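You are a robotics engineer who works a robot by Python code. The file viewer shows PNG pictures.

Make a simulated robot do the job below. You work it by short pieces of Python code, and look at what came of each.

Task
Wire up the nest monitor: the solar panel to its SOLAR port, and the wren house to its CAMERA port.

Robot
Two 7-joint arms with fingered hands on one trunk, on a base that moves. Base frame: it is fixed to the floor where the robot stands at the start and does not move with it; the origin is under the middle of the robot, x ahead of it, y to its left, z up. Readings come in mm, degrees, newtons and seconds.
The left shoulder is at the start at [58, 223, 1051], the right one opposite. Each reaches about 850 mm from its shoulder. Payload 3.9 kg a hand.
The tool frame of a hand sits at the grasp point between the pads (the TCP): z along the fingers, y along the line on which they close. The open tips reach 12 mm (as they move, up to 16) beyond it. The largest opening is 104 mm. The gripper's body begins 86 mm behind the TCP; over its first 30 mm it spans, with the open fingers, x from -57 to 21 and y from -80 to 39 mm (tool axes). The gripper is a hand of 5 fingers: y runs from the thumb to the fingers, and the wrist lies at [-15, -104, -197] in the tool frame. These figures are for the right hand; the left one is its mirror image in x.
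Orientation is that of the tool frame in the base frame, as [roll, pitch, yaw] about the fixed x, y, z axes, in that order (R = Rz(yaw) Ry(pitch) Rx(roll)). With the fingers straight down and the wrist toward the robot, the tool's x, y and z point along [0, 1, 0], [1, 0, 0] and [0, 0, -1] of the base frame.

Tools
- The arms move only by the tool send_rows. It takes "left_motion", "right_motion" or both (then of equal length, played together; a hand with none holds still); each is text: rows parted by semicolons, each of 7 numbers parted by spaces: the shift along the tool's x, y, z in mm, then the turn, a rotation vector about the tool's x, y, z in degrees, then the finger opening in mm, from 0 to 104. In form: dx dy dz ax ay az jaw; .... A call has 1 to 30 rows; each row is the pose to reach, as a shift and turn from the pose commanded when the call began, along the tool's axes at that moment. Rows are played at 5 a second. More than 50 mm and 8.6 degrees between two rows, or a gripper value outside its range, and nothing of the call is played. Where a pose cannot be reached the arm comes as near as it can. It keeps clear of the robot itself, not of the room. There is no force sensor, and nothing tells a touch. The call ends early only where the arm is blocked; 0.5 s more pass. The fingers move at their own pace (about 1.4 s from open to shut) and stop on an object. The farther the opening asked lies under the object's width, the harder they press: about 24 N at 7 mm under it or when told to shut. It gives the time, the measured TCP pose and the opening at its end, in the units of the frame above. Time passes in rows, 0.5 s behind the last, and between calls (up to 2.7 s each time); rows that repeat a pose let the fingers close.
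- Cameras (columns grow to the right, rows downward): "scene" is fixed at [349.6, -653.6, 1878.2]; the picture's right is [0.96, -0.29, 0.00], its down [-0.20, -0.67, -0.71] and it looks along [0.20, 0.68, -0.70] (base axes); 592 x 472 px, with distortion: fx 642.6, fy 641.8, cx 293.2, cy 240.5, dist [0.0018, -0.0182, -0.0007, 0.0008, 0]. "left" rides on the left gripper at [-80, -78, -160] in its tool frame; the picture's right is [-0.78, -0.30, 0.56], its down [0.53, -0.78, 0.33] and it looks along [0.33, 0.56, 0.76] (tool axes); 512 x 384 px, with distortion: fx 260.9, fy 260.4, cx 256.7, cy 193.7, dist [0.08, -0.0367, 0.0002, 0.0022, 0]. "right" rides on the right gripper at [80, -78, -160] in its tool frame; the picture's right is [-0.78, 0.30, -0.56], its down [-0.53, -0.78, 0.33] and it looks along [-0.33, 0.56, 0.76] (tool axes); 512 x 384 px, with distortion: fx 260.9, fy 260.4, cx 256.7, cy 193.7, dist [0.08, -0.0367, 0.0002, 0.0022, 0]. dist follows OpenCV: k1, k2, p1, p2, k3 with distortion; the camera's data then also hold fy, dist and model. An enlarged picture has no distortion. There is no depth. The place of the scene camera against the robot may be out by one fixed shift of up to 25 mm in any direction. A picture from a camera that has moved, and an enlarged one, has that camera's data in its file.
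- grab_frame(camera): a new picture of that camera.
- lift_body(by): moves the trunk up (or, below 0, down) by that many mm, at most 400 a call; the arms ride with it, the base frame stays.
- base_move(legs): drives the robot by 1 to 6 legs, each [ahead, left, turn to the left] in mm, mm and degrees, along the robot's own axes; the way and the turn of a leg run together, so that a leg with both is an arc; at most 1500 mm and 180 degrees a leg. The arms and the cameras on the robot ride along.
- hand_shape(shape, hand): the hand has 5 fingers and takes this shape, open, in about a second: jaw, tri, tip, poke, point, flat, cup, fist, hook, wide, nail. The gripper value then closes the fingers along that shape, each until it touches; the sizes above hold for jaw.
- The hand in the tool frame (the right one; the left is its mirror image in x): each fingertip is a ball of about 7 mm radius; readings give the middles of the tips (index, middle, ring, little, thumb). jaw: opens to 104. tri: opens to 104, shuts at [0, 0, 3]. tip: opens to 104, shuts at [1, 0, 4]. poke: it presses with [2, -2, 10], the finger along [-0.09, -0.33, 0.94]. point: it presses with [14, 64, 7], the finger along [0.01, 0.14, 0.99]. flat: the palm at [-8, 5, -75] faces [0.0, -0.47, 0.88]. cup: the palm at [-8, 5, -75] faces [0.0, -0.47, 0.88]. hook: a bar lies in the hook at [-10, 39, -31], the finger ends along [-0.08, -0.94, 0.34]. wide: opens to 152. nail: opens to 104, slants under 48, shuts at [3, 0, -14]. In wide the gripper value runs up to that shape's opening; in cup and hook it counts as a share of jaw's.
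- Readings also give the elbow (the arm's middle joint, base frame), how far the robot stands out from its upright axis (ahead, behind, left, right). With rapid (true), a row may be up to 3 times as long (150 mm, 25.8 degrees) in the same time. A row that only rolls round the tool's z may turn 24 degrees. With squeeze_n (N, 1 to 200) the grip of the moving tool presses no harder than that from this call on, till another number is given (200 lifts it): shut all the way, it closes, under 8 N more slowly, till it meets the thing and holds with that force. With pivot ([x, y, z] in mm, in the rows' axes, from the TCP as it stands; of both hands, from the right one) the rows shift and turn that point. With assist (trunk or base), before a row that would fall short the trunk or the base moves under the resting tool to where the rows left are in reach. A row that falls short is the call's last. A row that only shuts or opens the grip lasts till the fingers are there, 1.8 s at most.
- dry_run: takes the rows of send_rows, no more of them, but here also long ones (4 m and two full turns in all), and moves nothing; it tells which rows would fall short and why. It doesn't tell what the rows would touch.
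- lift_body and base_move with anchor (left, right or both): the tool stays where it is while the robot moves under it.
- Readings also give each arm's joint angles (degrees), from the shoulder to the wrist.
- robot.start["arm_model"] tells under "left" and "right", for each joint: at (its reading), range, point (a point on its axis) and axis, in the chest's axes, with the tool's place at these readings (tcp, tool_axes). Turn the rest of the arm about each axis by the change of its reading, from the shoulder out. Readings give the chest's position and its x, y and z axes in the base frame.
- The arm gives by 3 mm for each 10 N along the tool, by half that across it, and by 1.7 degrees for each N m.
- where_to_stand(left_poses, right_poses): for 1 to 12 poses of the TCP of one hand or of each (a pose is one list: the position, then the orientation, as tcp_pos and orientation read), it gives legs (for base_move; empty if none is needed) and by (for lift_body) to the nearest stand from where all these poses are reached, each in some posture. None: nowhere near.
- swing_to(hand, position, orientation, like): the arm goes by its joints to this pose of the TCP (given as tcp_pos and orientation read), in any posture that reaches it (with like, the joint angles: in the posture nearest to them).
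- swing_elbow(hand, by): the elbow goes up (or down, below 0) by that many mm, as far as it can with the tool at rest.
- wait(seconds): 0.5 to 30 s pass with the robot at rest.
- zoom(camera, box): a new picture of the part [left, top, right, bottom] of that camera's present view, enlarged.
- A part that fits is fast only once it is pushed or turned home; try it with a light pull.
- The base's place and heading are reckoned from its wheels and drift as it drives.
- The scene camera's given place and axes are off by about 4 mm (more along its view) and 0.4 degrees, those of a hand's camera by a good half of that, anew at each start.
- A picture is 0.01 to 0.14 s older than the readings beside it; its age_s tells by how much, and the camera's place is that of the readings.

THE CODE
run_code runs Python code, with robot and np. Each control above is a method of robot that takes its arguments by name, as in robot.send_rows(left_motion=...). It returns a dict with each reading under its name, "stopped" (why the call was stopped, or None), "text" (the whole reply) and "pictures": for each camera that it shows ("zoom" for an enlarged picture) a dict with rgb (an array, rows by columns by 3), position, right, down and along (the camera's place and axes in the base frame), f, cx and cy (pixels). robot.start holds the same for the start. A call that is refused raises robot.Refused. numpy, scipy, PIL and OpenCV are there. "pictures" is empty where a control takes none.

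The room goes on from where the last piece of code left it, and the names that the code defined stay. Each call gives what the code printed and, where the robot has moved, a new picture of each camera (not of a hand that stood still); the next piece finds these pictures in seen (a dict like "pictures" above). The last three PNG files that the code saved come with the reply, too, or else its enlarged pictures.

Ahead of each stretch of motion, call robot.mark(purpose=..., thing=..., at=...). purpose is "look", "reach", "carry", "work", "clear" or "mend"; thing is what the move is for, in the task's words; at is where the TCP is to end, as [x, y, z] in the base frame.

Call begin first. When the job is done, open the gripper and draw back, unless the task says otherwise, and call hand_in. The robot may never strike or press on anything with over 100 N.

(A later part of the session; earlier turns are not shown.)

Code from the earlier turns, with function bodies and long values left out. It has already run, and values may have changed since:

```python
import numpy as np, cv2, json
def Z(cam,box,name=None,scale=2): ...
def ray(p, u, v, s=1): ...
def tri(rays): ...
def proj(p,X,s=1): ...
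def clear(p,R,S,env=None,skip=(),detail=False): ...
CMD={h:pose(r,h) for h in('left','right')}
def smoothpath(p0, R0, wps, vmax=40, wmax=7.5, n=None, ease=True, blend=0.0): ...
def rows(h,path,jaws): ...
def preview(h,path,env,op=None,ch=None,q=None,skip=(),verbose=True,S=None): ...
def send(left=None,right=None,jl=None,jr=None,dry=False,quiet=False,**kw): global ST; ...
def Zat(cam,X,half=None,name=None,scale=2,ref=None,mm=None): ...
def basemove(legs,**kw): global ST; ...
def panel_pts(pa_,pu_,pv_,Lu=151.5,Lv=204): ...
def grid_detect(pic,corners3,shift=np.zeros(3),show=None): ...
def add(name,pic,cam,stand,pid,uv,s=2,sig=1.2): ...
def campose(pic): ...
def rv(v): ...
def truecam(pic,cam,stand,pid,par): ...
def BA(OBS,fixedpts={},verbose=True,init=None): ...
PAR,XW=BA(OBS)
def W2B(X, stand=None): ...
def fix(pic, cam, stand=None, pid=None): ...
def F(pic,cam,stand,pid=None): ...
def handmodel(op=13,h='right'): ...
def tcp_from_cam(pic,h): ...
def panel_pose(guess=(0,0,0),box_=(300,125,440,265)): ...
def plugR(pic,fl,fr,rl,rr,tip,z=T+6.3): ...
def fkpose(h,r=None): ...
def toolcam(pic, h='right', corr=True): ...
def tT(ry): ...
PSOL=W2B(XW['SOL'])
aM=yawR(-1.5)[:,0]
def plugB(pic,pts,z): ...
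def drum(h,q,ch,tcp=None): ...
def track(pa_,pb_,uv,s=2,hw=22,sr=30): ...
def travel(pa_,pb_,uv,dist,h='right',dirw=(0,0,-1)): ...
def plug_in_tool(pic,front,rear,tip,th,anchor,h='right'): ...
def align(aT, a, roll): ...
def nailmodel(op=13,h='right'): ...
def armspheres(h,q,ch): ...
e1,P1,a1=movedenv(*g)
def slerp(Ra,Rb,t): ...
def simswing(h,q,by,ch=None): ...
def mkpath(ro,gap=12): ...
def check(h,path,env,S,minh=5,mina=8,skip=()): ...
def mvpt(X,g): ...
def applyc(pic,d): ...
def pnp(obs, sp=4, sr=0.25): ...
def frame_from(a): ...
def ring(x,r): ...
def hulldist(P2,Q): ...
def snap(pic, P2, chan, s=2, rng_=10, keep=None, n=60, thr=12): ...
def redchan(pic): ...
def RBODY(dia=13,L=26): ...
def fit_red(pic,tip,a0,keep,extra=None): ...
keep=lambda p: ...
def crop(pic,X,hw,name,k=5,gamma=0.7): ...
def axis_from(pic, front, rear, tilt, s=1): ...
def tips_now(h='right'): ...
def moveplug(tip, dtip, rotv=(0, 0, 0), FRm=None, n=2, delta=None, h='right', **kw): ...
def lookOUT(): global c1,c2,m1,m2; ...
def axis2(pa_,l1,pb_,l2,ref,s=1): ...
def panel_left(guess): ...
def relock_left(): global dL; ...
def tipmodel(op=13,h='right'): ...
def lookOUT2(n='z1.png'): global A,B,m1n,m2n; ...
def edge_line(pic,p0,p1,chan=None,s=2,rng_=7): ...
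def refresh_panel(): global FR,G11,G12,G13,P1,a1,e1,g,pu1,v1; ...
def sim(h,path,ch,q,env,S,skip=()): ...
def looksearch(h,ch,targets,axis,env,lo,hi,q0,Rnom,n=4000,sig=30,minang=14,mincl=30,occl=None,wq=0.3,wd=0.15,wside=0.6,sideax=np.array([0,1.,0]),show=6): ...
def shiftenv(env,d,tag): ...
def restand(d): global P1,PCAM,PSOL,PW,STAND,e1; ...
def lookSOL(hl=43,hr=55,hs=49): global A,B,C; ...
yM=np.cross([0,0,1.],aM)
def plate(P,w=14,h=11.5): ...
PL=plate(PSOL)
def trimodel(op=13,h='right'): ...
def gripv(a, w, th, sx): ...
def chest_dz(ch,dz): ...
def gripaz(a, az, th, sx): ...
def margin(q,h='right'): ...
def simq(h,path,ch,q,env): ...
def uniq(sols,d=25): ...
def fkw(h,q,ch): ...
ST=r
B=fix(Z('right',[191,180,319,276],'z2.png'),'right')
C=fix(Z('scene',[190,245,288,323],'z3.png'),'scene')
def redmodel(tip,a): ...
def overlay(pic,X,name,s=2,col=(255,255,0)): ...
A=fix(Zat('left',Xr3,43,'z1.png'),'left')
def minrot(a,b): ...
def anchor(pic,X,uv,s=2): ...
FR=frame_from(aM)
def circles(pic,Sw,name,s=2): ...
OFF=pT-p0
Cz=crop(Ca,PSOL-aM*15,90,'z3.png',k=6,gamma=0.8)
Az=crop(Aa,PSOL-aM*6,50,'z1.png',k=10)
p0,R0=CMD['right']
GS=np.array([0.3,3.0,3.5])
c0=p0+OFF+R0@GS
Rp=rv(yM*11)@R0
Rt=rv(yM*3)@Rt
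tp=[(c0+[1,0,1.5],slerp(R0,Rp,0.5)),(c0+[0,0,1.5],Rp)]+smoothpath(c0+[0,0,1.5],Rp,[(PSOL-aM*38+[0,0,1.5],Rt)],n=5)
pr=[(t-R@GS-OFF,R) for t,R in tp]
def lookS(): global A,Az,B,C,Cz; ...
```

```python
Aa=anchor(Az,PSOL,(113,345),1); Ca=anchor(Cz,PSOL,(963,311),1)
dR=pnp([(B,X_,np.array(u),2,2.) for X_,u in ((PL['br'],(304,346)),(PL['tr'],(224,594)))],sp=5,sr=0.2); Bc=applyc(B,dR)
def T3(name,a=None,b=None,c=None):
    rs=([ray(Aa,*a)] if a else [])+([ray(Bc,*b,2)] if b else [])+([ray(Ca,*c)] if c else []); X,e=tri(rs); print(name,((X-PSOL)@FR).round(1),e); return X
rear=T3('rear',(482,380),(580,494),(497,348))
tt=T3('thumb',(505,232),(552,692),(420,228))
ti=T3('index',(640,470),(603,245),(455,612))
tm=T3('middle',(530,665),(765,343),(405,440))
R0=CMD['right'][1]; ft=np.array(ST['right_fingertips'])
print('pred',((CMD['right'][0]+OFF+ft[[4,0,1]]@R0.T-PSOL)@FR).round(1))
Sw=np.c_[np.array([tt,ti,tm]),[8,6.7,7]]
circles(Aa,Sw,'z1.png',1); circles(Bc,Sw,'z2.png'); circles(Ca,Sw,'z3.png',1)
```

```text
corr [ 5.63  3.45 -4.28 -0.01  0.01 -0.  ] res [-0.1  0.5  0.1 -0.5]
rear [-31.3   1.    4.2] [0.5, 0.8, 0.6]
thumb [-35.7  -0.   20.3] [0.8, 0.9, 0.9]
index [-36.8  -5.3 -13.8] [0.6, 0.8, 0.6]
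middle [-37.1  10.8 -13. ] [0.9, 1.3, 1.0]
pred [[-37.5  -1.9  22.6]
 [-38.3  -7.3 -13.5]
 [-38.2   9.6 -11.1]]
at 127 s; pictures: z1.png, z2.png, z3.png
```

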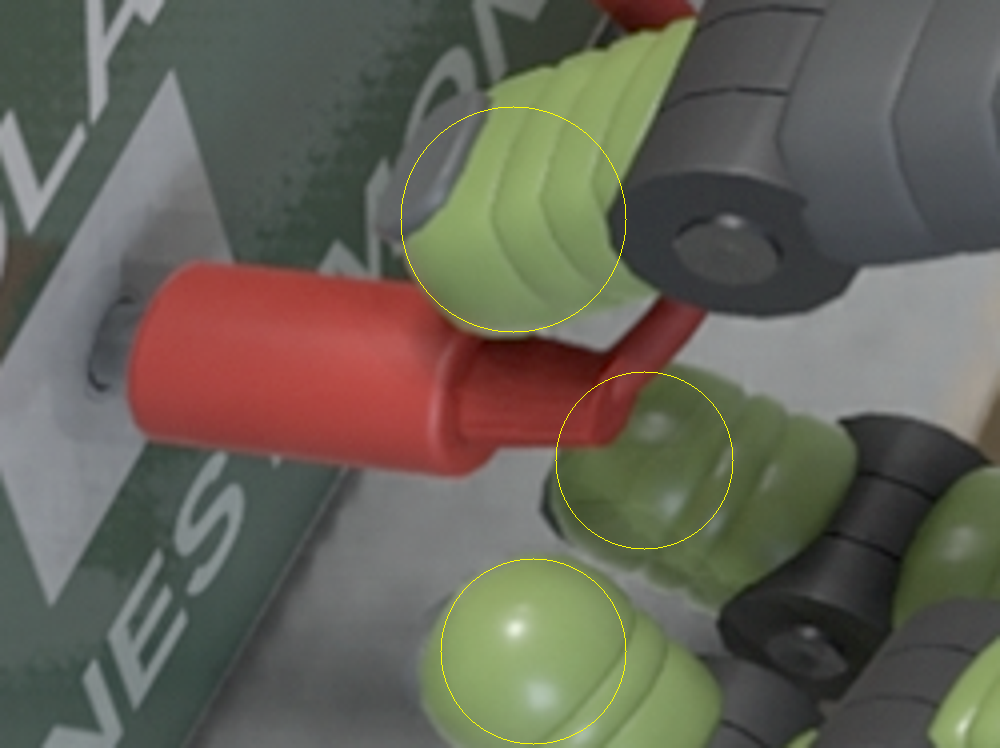

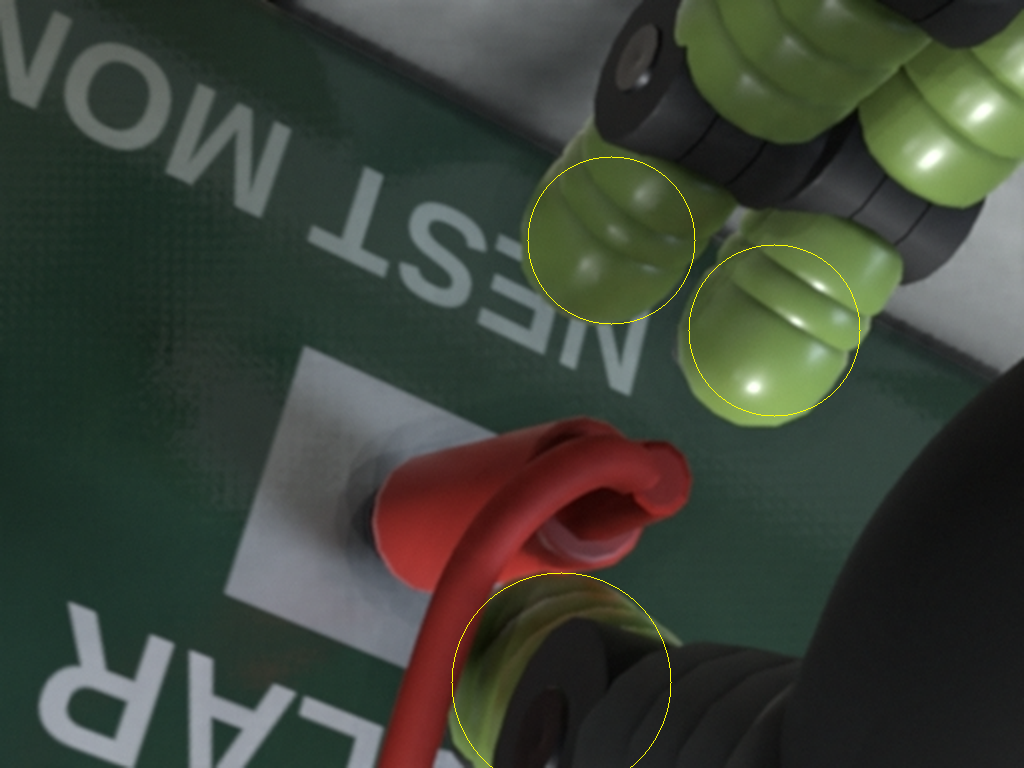

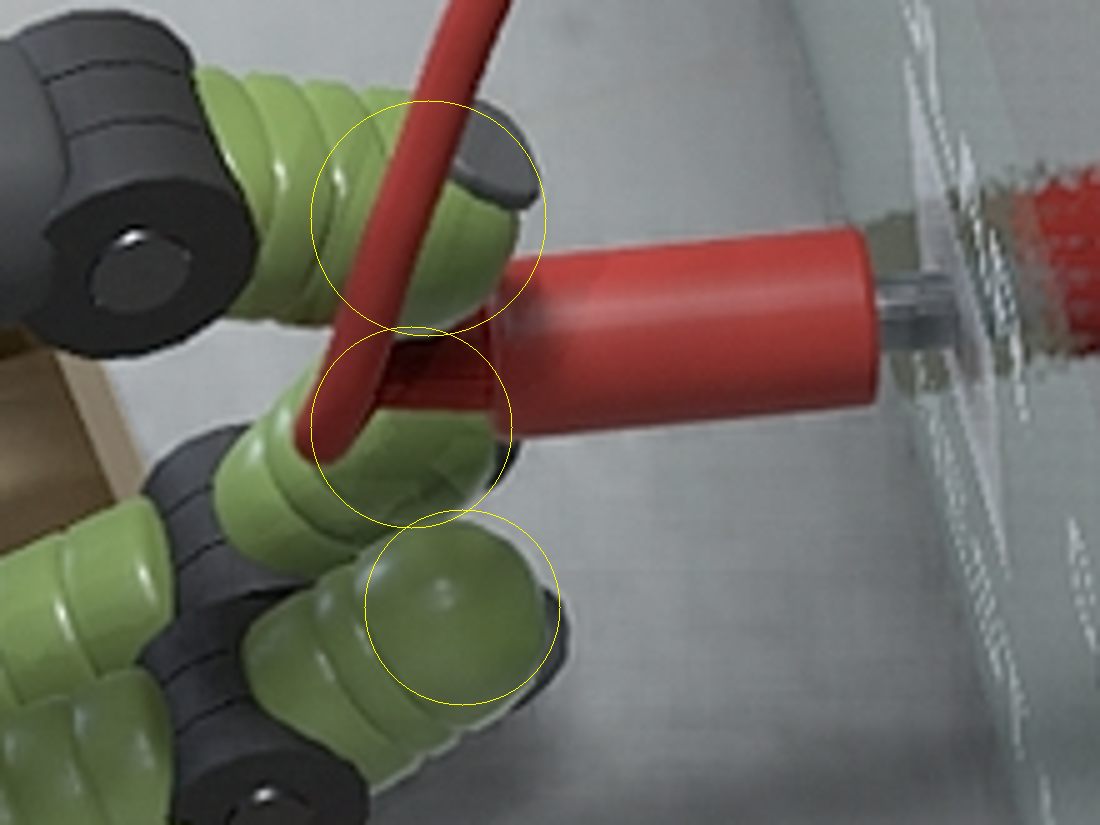

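```python
p0,R0=CMD['right']; p1=p0+FR@np.array([-1.7,-1.6,-0.8])
send(right=[(p1,R0)]*5,jr=[16,10,4,4,4],squeeze_n=22)
print(ST['right_fingertips']); lookS()
```

```text
right t 129.3 pos [446.6 202.4 867.7] err [ 1.69  0.41 -0.47] ang err [-0.19 -0.21 -0.43] open 6.2 q [89.0, 11.9, -124.9, 118.4, -158.2, 86.1, 132.2] elbow [342.2, -36.3, 1135.8]
["right joints allow a turn about the tool's z of: [10.0, -80.0]"]
[[8.9, 8.3, 3.2], [-8.6, 5.3, 2.8], [-25.4, -5.7, -63.1], [-36.0, -6.6, -67.8], [2.1, -4.0, 1.1]]
at 129 s; pictures: scene, right, z2.png, z1.png, z3.png
```

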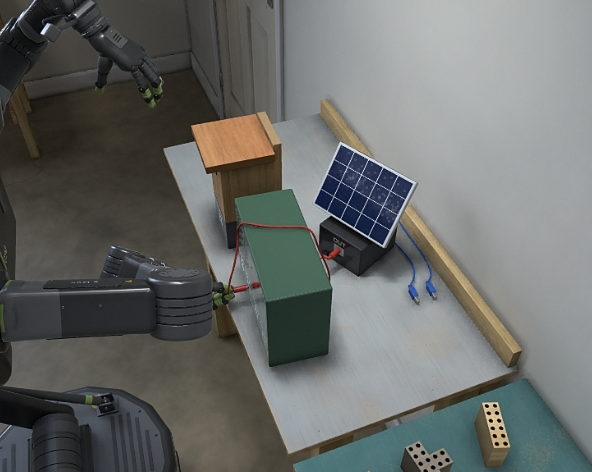

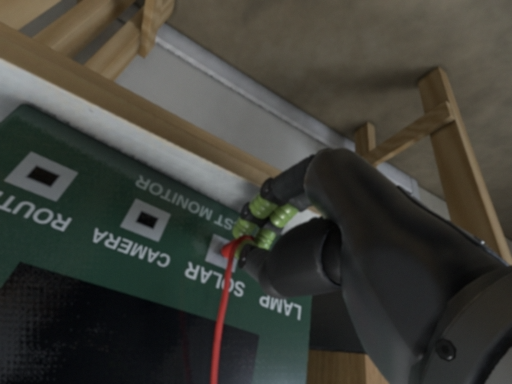

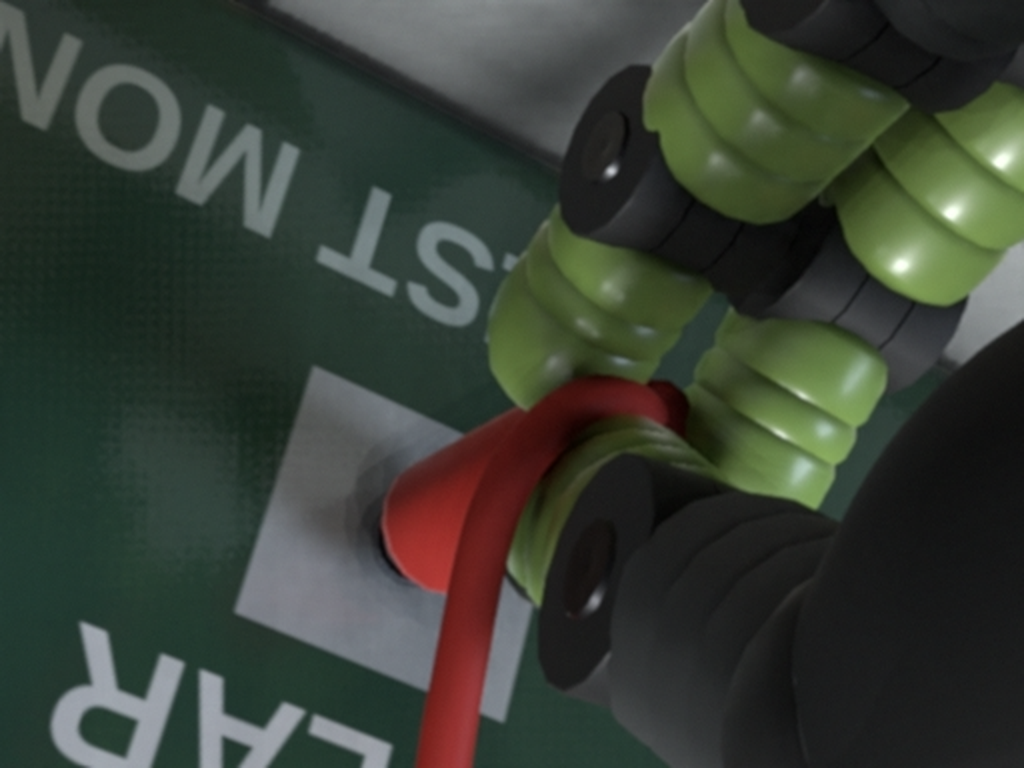

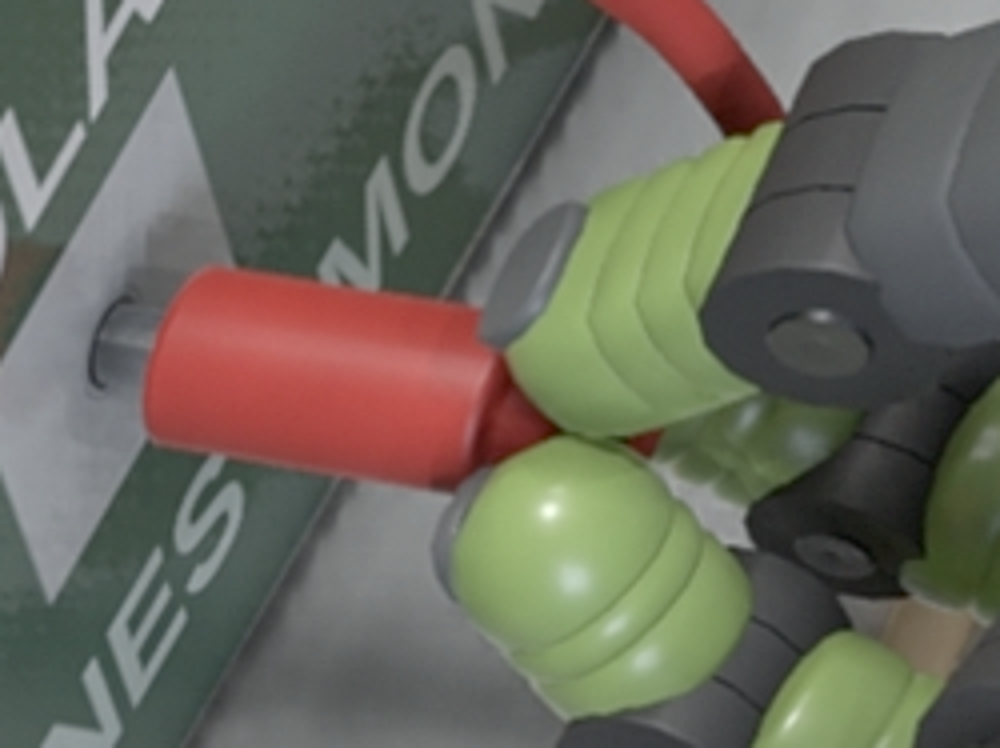

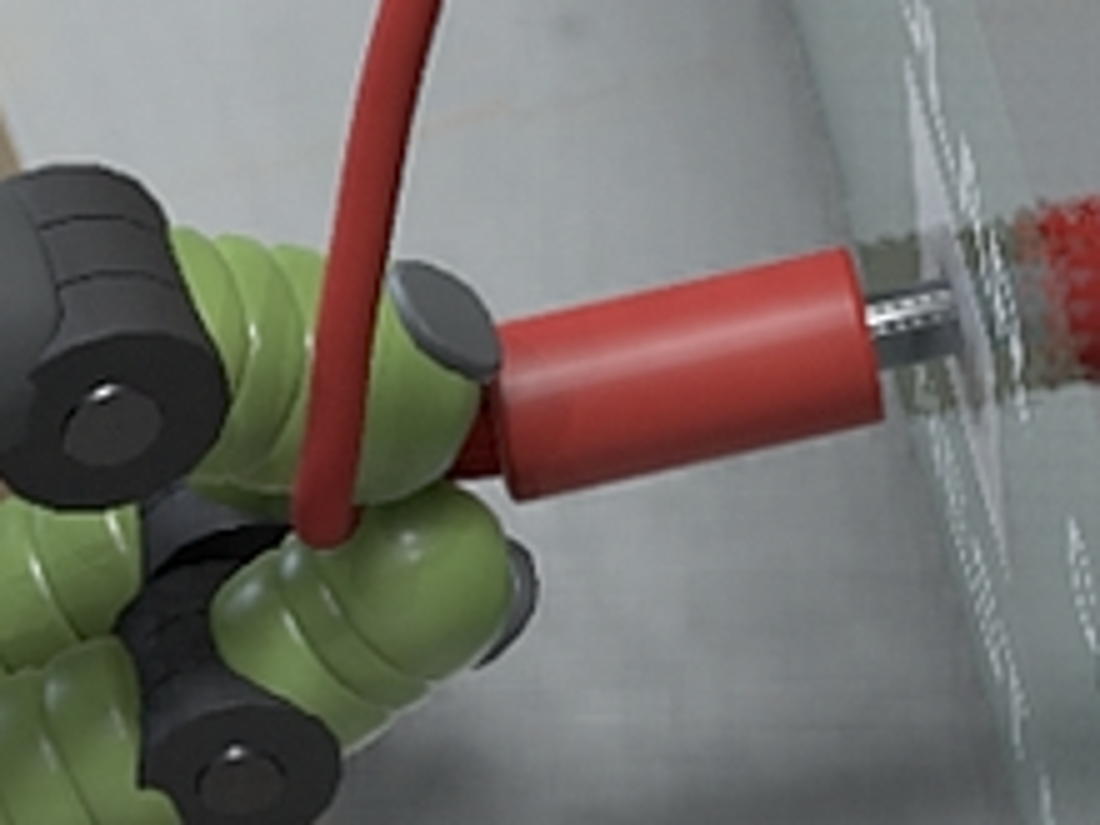

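```python
Aa=anchor(Az,PSOL,(113,345),1); Ca=anchor(Cz,PSOL,(963,311),1)
def axis_sil(pa_,la,pb_,lb,ref):
    def nrm(p,ls):
        n=[np.cross(ray(p,*l[0])[1],ray(p,*l[1])[1]) for l in ls]; n=[v/np.linalg.norm(v) for v in n]; return sum(n)
    a=np.cross(nrm(pa_,la),nrm(pb_,lb)); a/=np.linalg.norm(a); return a*np.sign(a@ref)
ch_=redchan(Az); la=[edge_line(Az,(240,271),(470,306),s=1)[0],edge_line(Az,(180,446),(430,489),s=1)[0]]
lb=[edge_line(Cz,(520,320),(830,251),s=1)[0],edge_line(Cz,(540,497),(870,423),s=1)[0]]
a5=axis_sil(Aa,la,Ca,lb,aM); print(np.degrees(a5@FR)[1:])
p0,R0=CMD['right']; corr=(a5@FR)*36; corr[0]=0; print(corr)
if np.abs(corr).max()<2.5:
    p1=p0+FR@corr
    send(right=[(p1+aM*k,R0) for k in (1,3,5,7,9,10)],jr=4)
print(ST['right_fingertips']); lookS()
```

```text
[-0.18  2.01]
[ 0.   -0.11  1.26]
right t 131.1 pos [453.  202.1 869.6] err [-1.9   0.48  0.16] ang err [-0.18 -0.01 -0.21] open 3.6 q [89.3, 12.3, -124.5, 117.7, -157.7, 84.9, 131.3] elbow [340.0, -37.4, 1140.6]
["right joints allow a turn about the tool's z of: [10.0, -90.0]"]
[[8.9, 8.3, 3.2], [-8.9, 2.2, 1.0], [-25.9, -5.4, -58.7], [-37.3, -7.8, -65.0], [-0.8, -7.3, 1.8]]
at 131 s; pictures: scene, right, z2.png, z1.png, z3.png
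```

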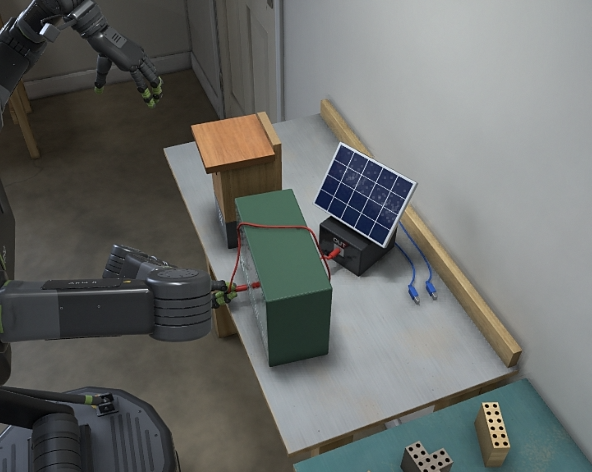

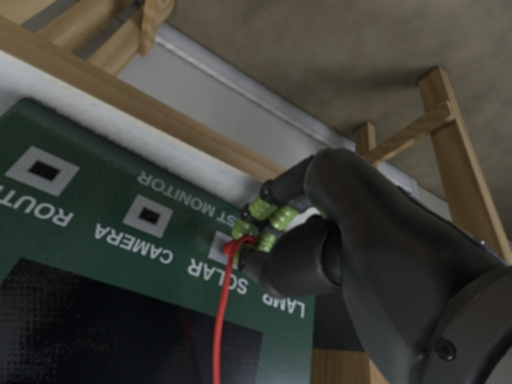

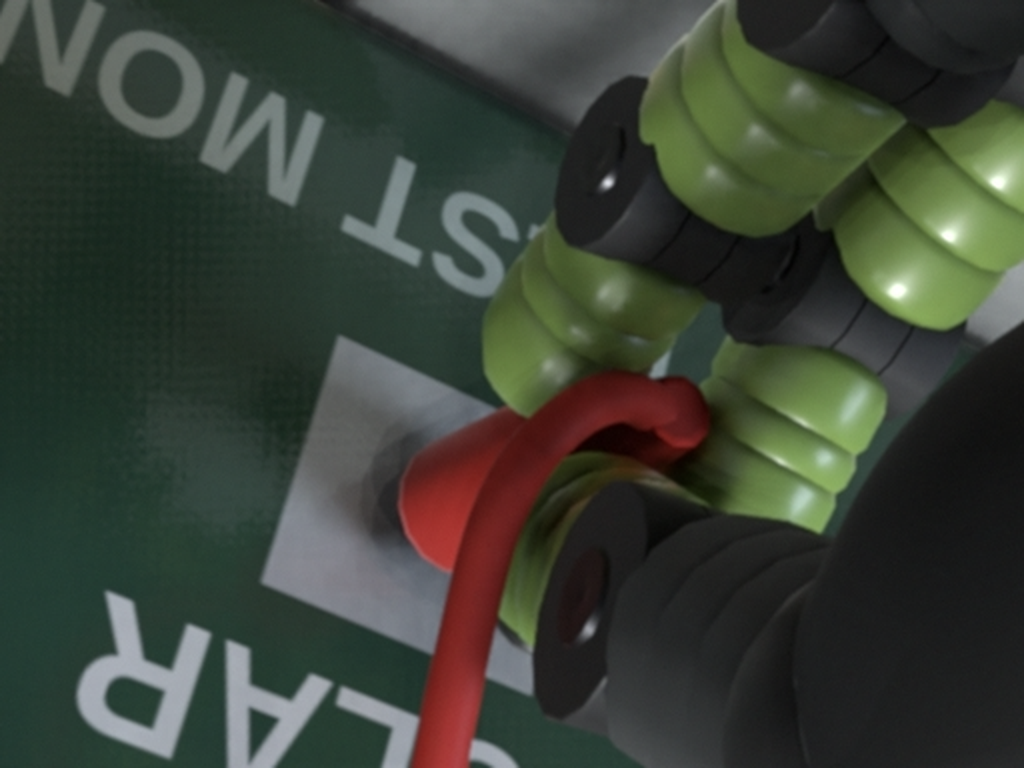

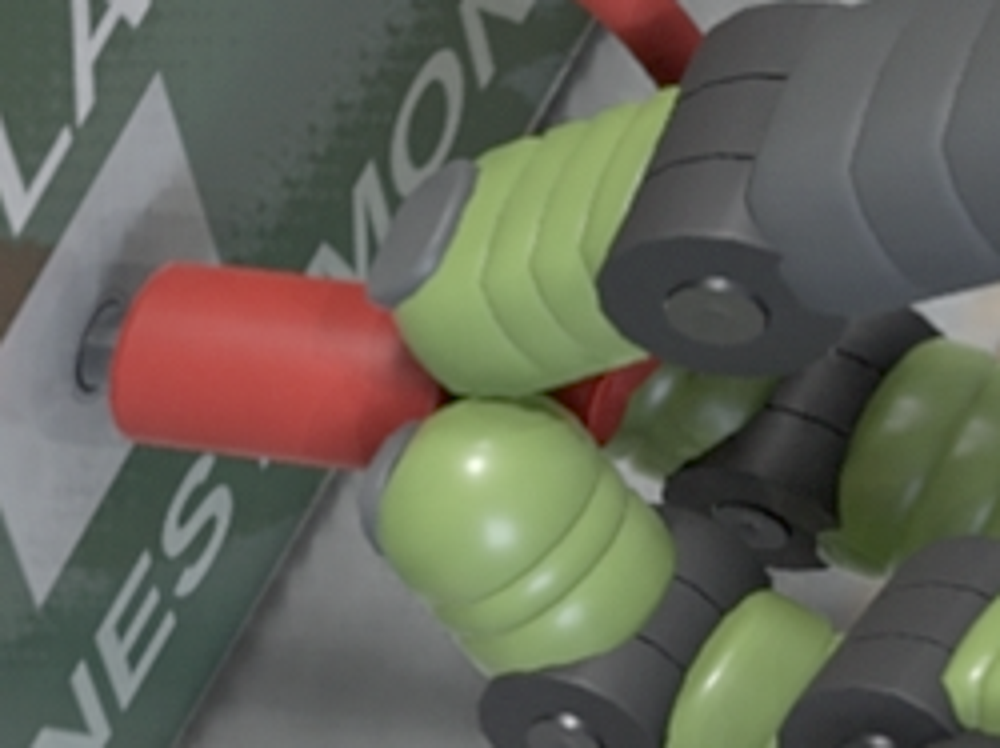

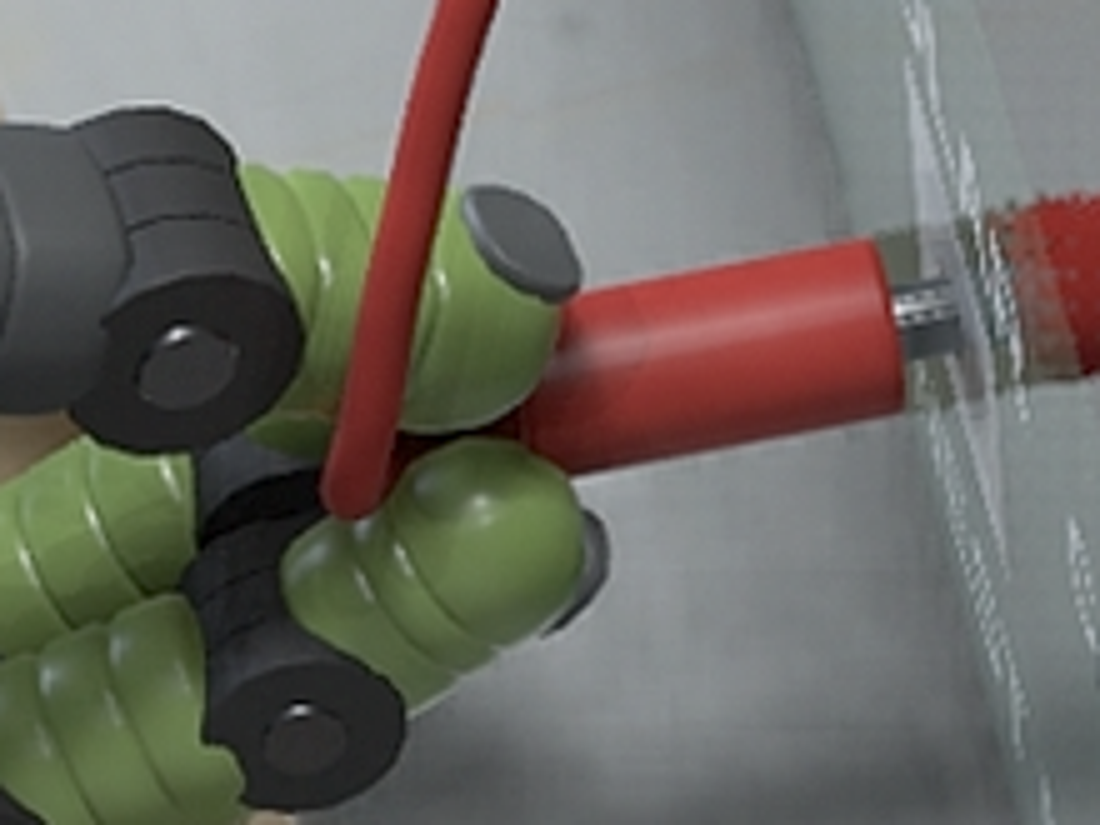

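```python
p0,R0=CMD['right']
send(right=[(p0+aM*k+[0,0,-0.3],R0) for k in (1,2.5,4,5,5.5)],jr=0)
print(ST['right_fingertips']); lookS()
```

```text
right t 132.5 pos [457.5 202.6 868.8] err [-2.9   1.13 -0.34] ang err [-0.28 -0.01 -0.21] open 1.9 q [89.5, 12.2, -125.1, 116.5, -157.7, 83.6, 131.4] elbow [337.8, -34.1, 1141.1]
["right joints allow a turn about the tool's z of: [10.0, -90.0]"]
[[9.3, 6.8, 3.3], [-8.5, 0.5, 1.0], [-25.3, -7.3, -59.2], [-36.5, -7.9, -65.2], [0.1, -6.1, 1.7]]
at 133 s; pictures: scene, right, z2.png, z1.png, z3.png
```

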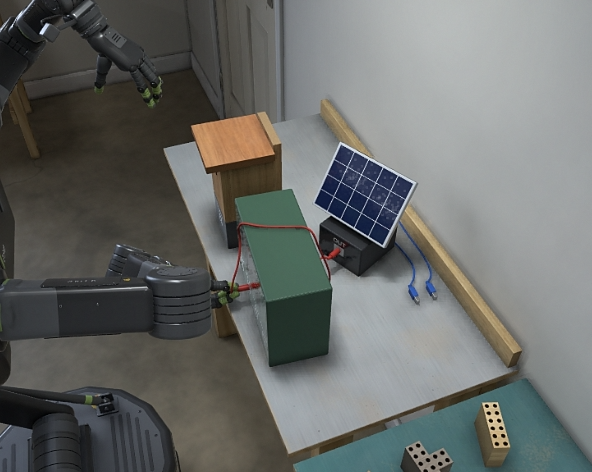

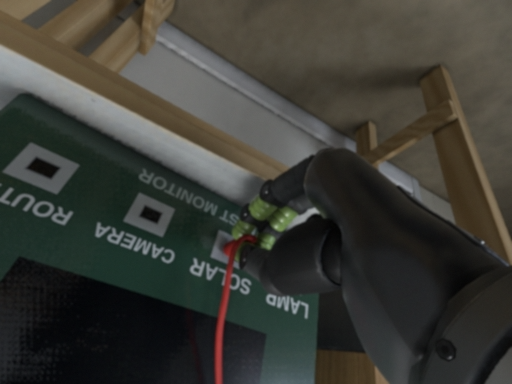

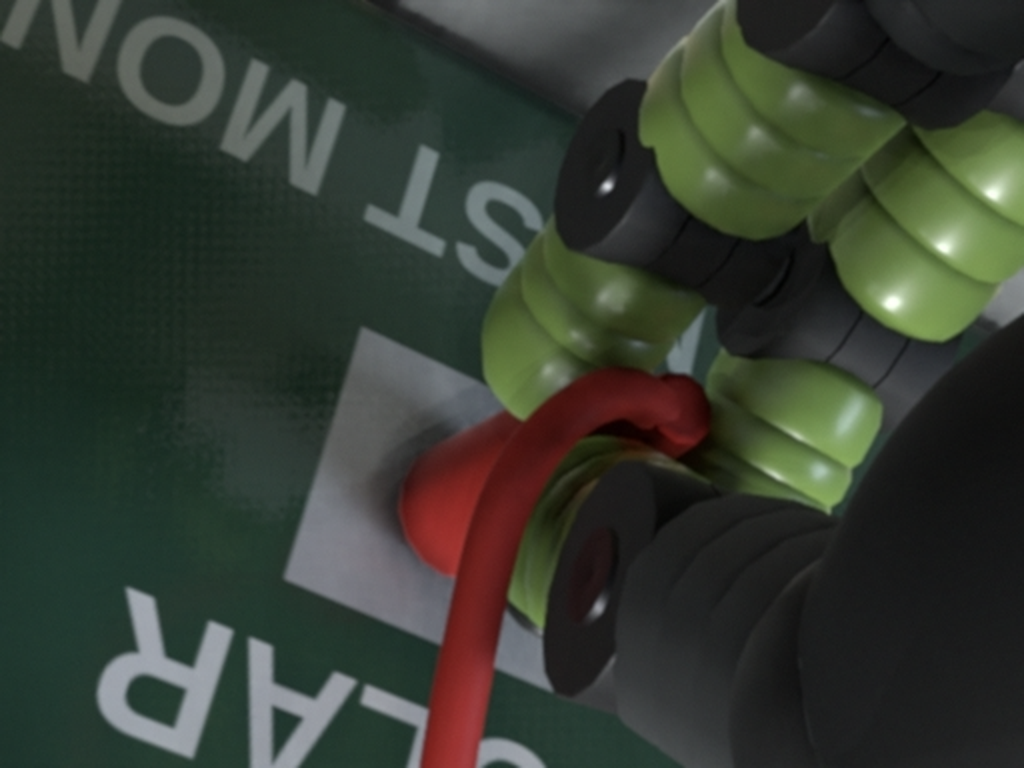

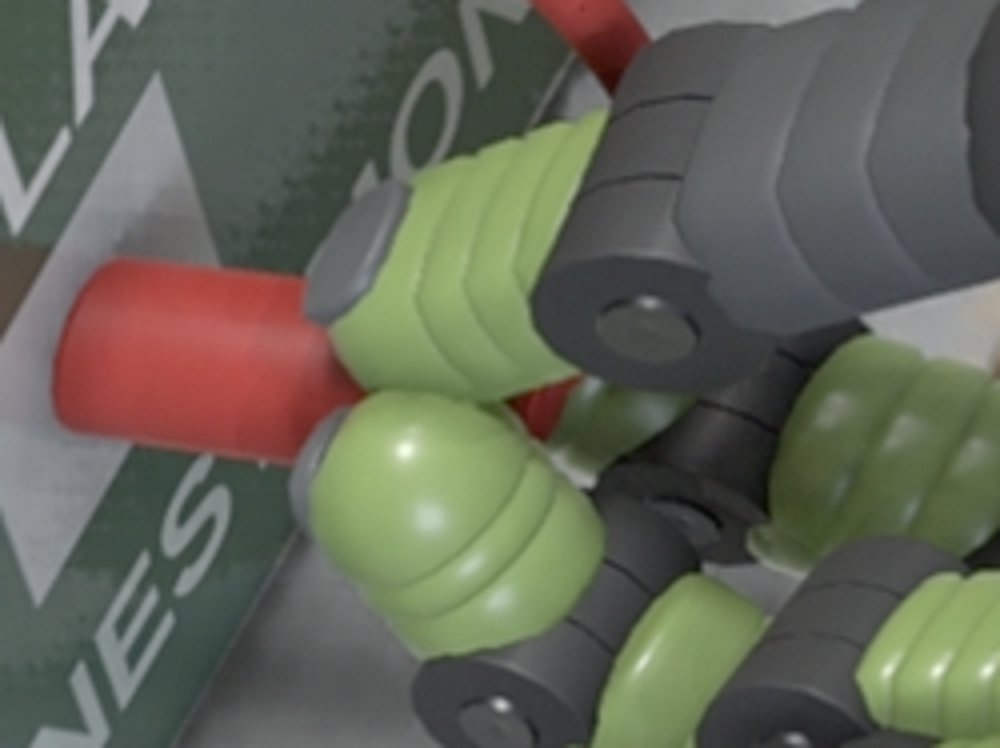

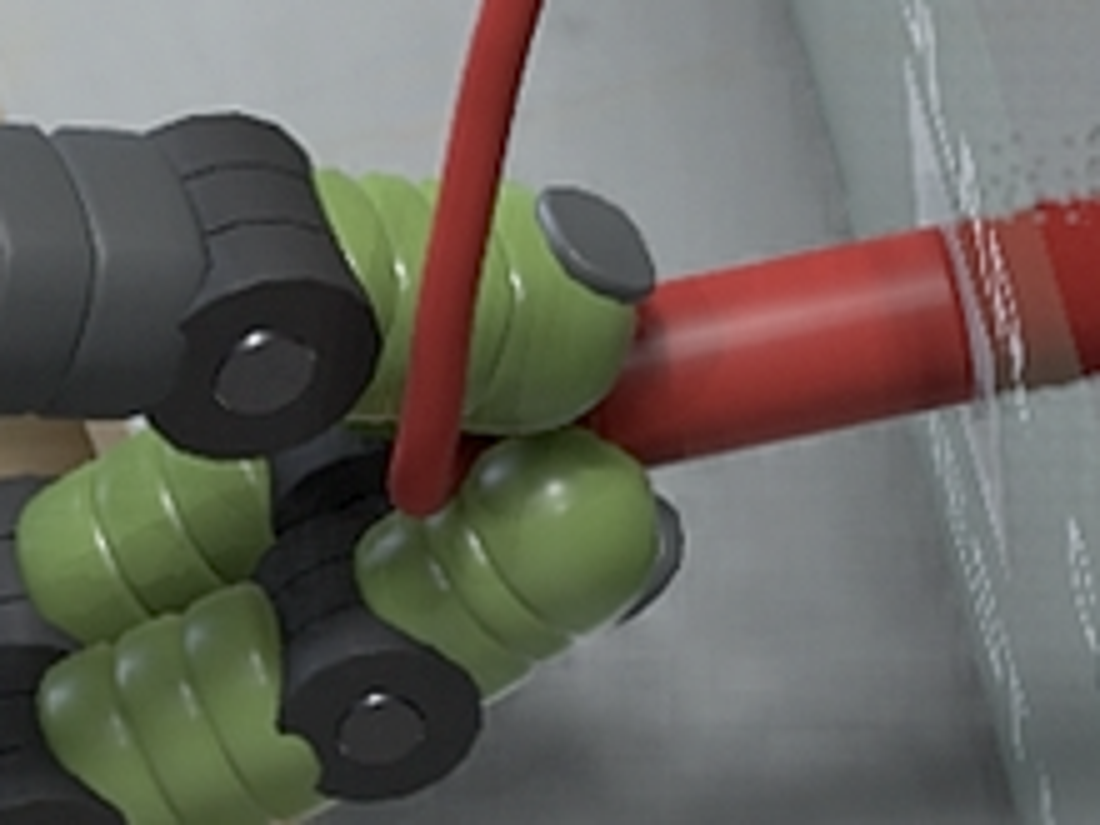

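```python
p0,R0=CMD['right']
send(right=[(p0-aM*k,R0) for k in (2.5,5,6.5,7)],jr=0)
print(ST['right_fingertips']); lookS()
```

```text
right t 133.8 pos [456.1 202.1 869.4] err [2.7  0.44 0.26] ang err [-0.08 -0.11 -0.42] open 0.2 q [89.4, 12.2, -125.0, 117.1, -158.0, 84.5, 131.7] elbow [343.0, -39.1, 1141.6]
["right joints allow a turn about the tool's z of: [10.0, -90.0]"]
[[8.9, 7.2, 4.3], [-9.0, 2.0, 1.7], [-24.3, -5.3, -59.8], [-37.0, -8.3, -66.1], [-0.4, -4.8, 1.4]]
at 134 s; pictures: scene, z2.png, z1.png, z3.png
```

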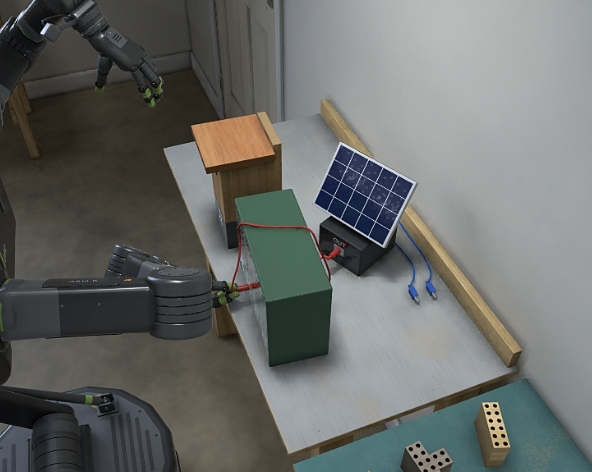

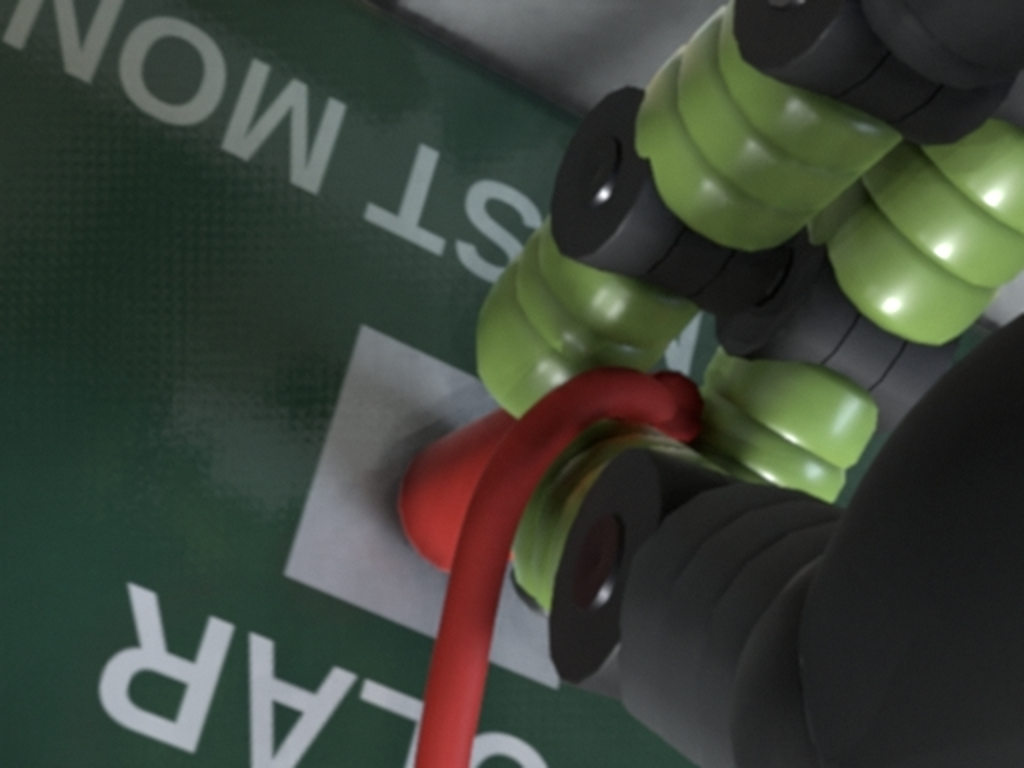

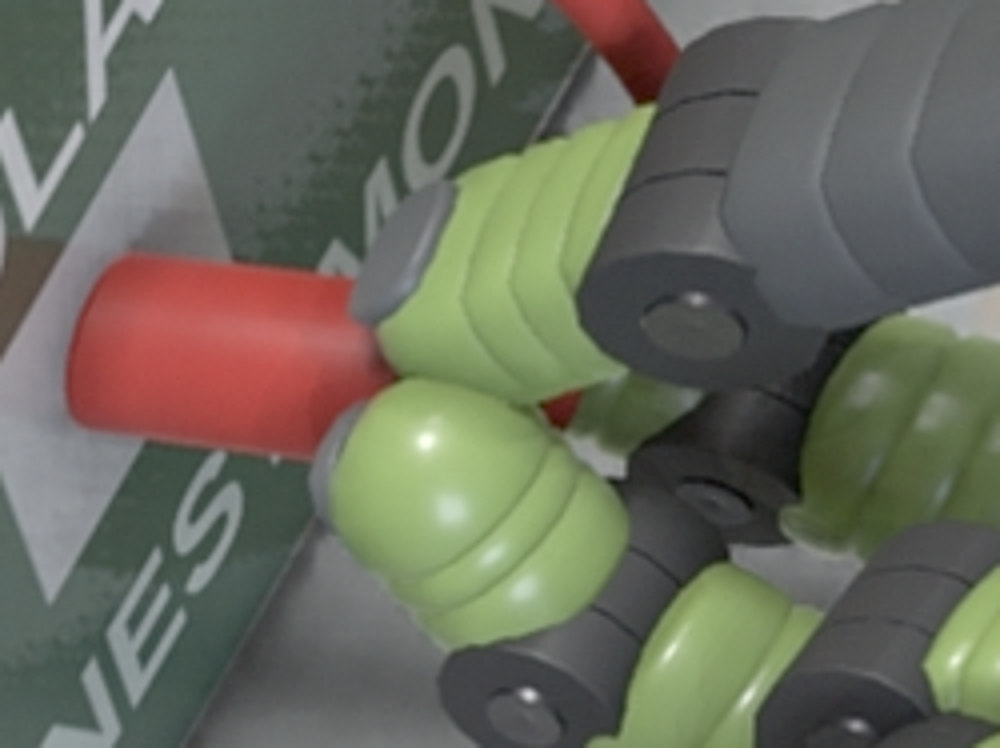

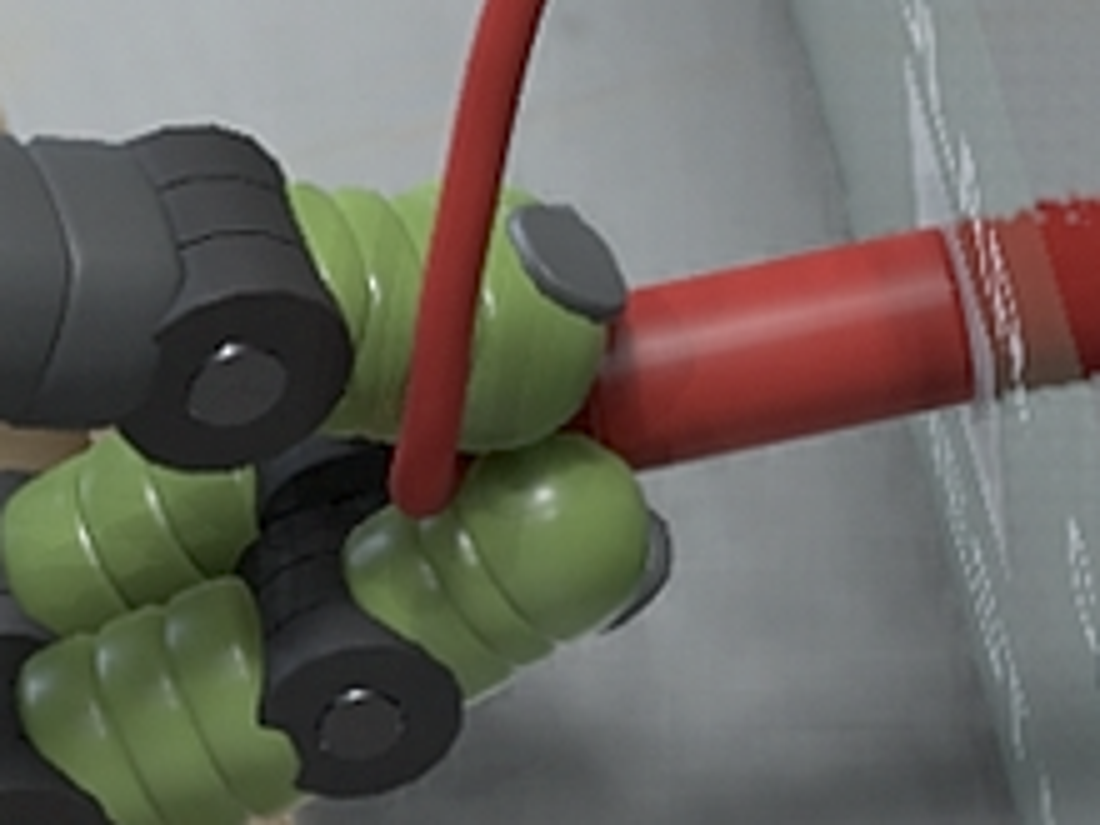

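```python
sb=fix(Z('scene',[375,250,473,328],'z3.png'),'scene')
sw=fix(Z('scene',[290,120,540,319],'z1.png'),'scene')
print(proj(sb,W2B(np.array([XW['B1boot'],XW['B2boot']])),2))
```

```text
[[413.23 434.35]
 [620.72 387.67]]
at 134 s; pictures: z3.png, z1.png
```

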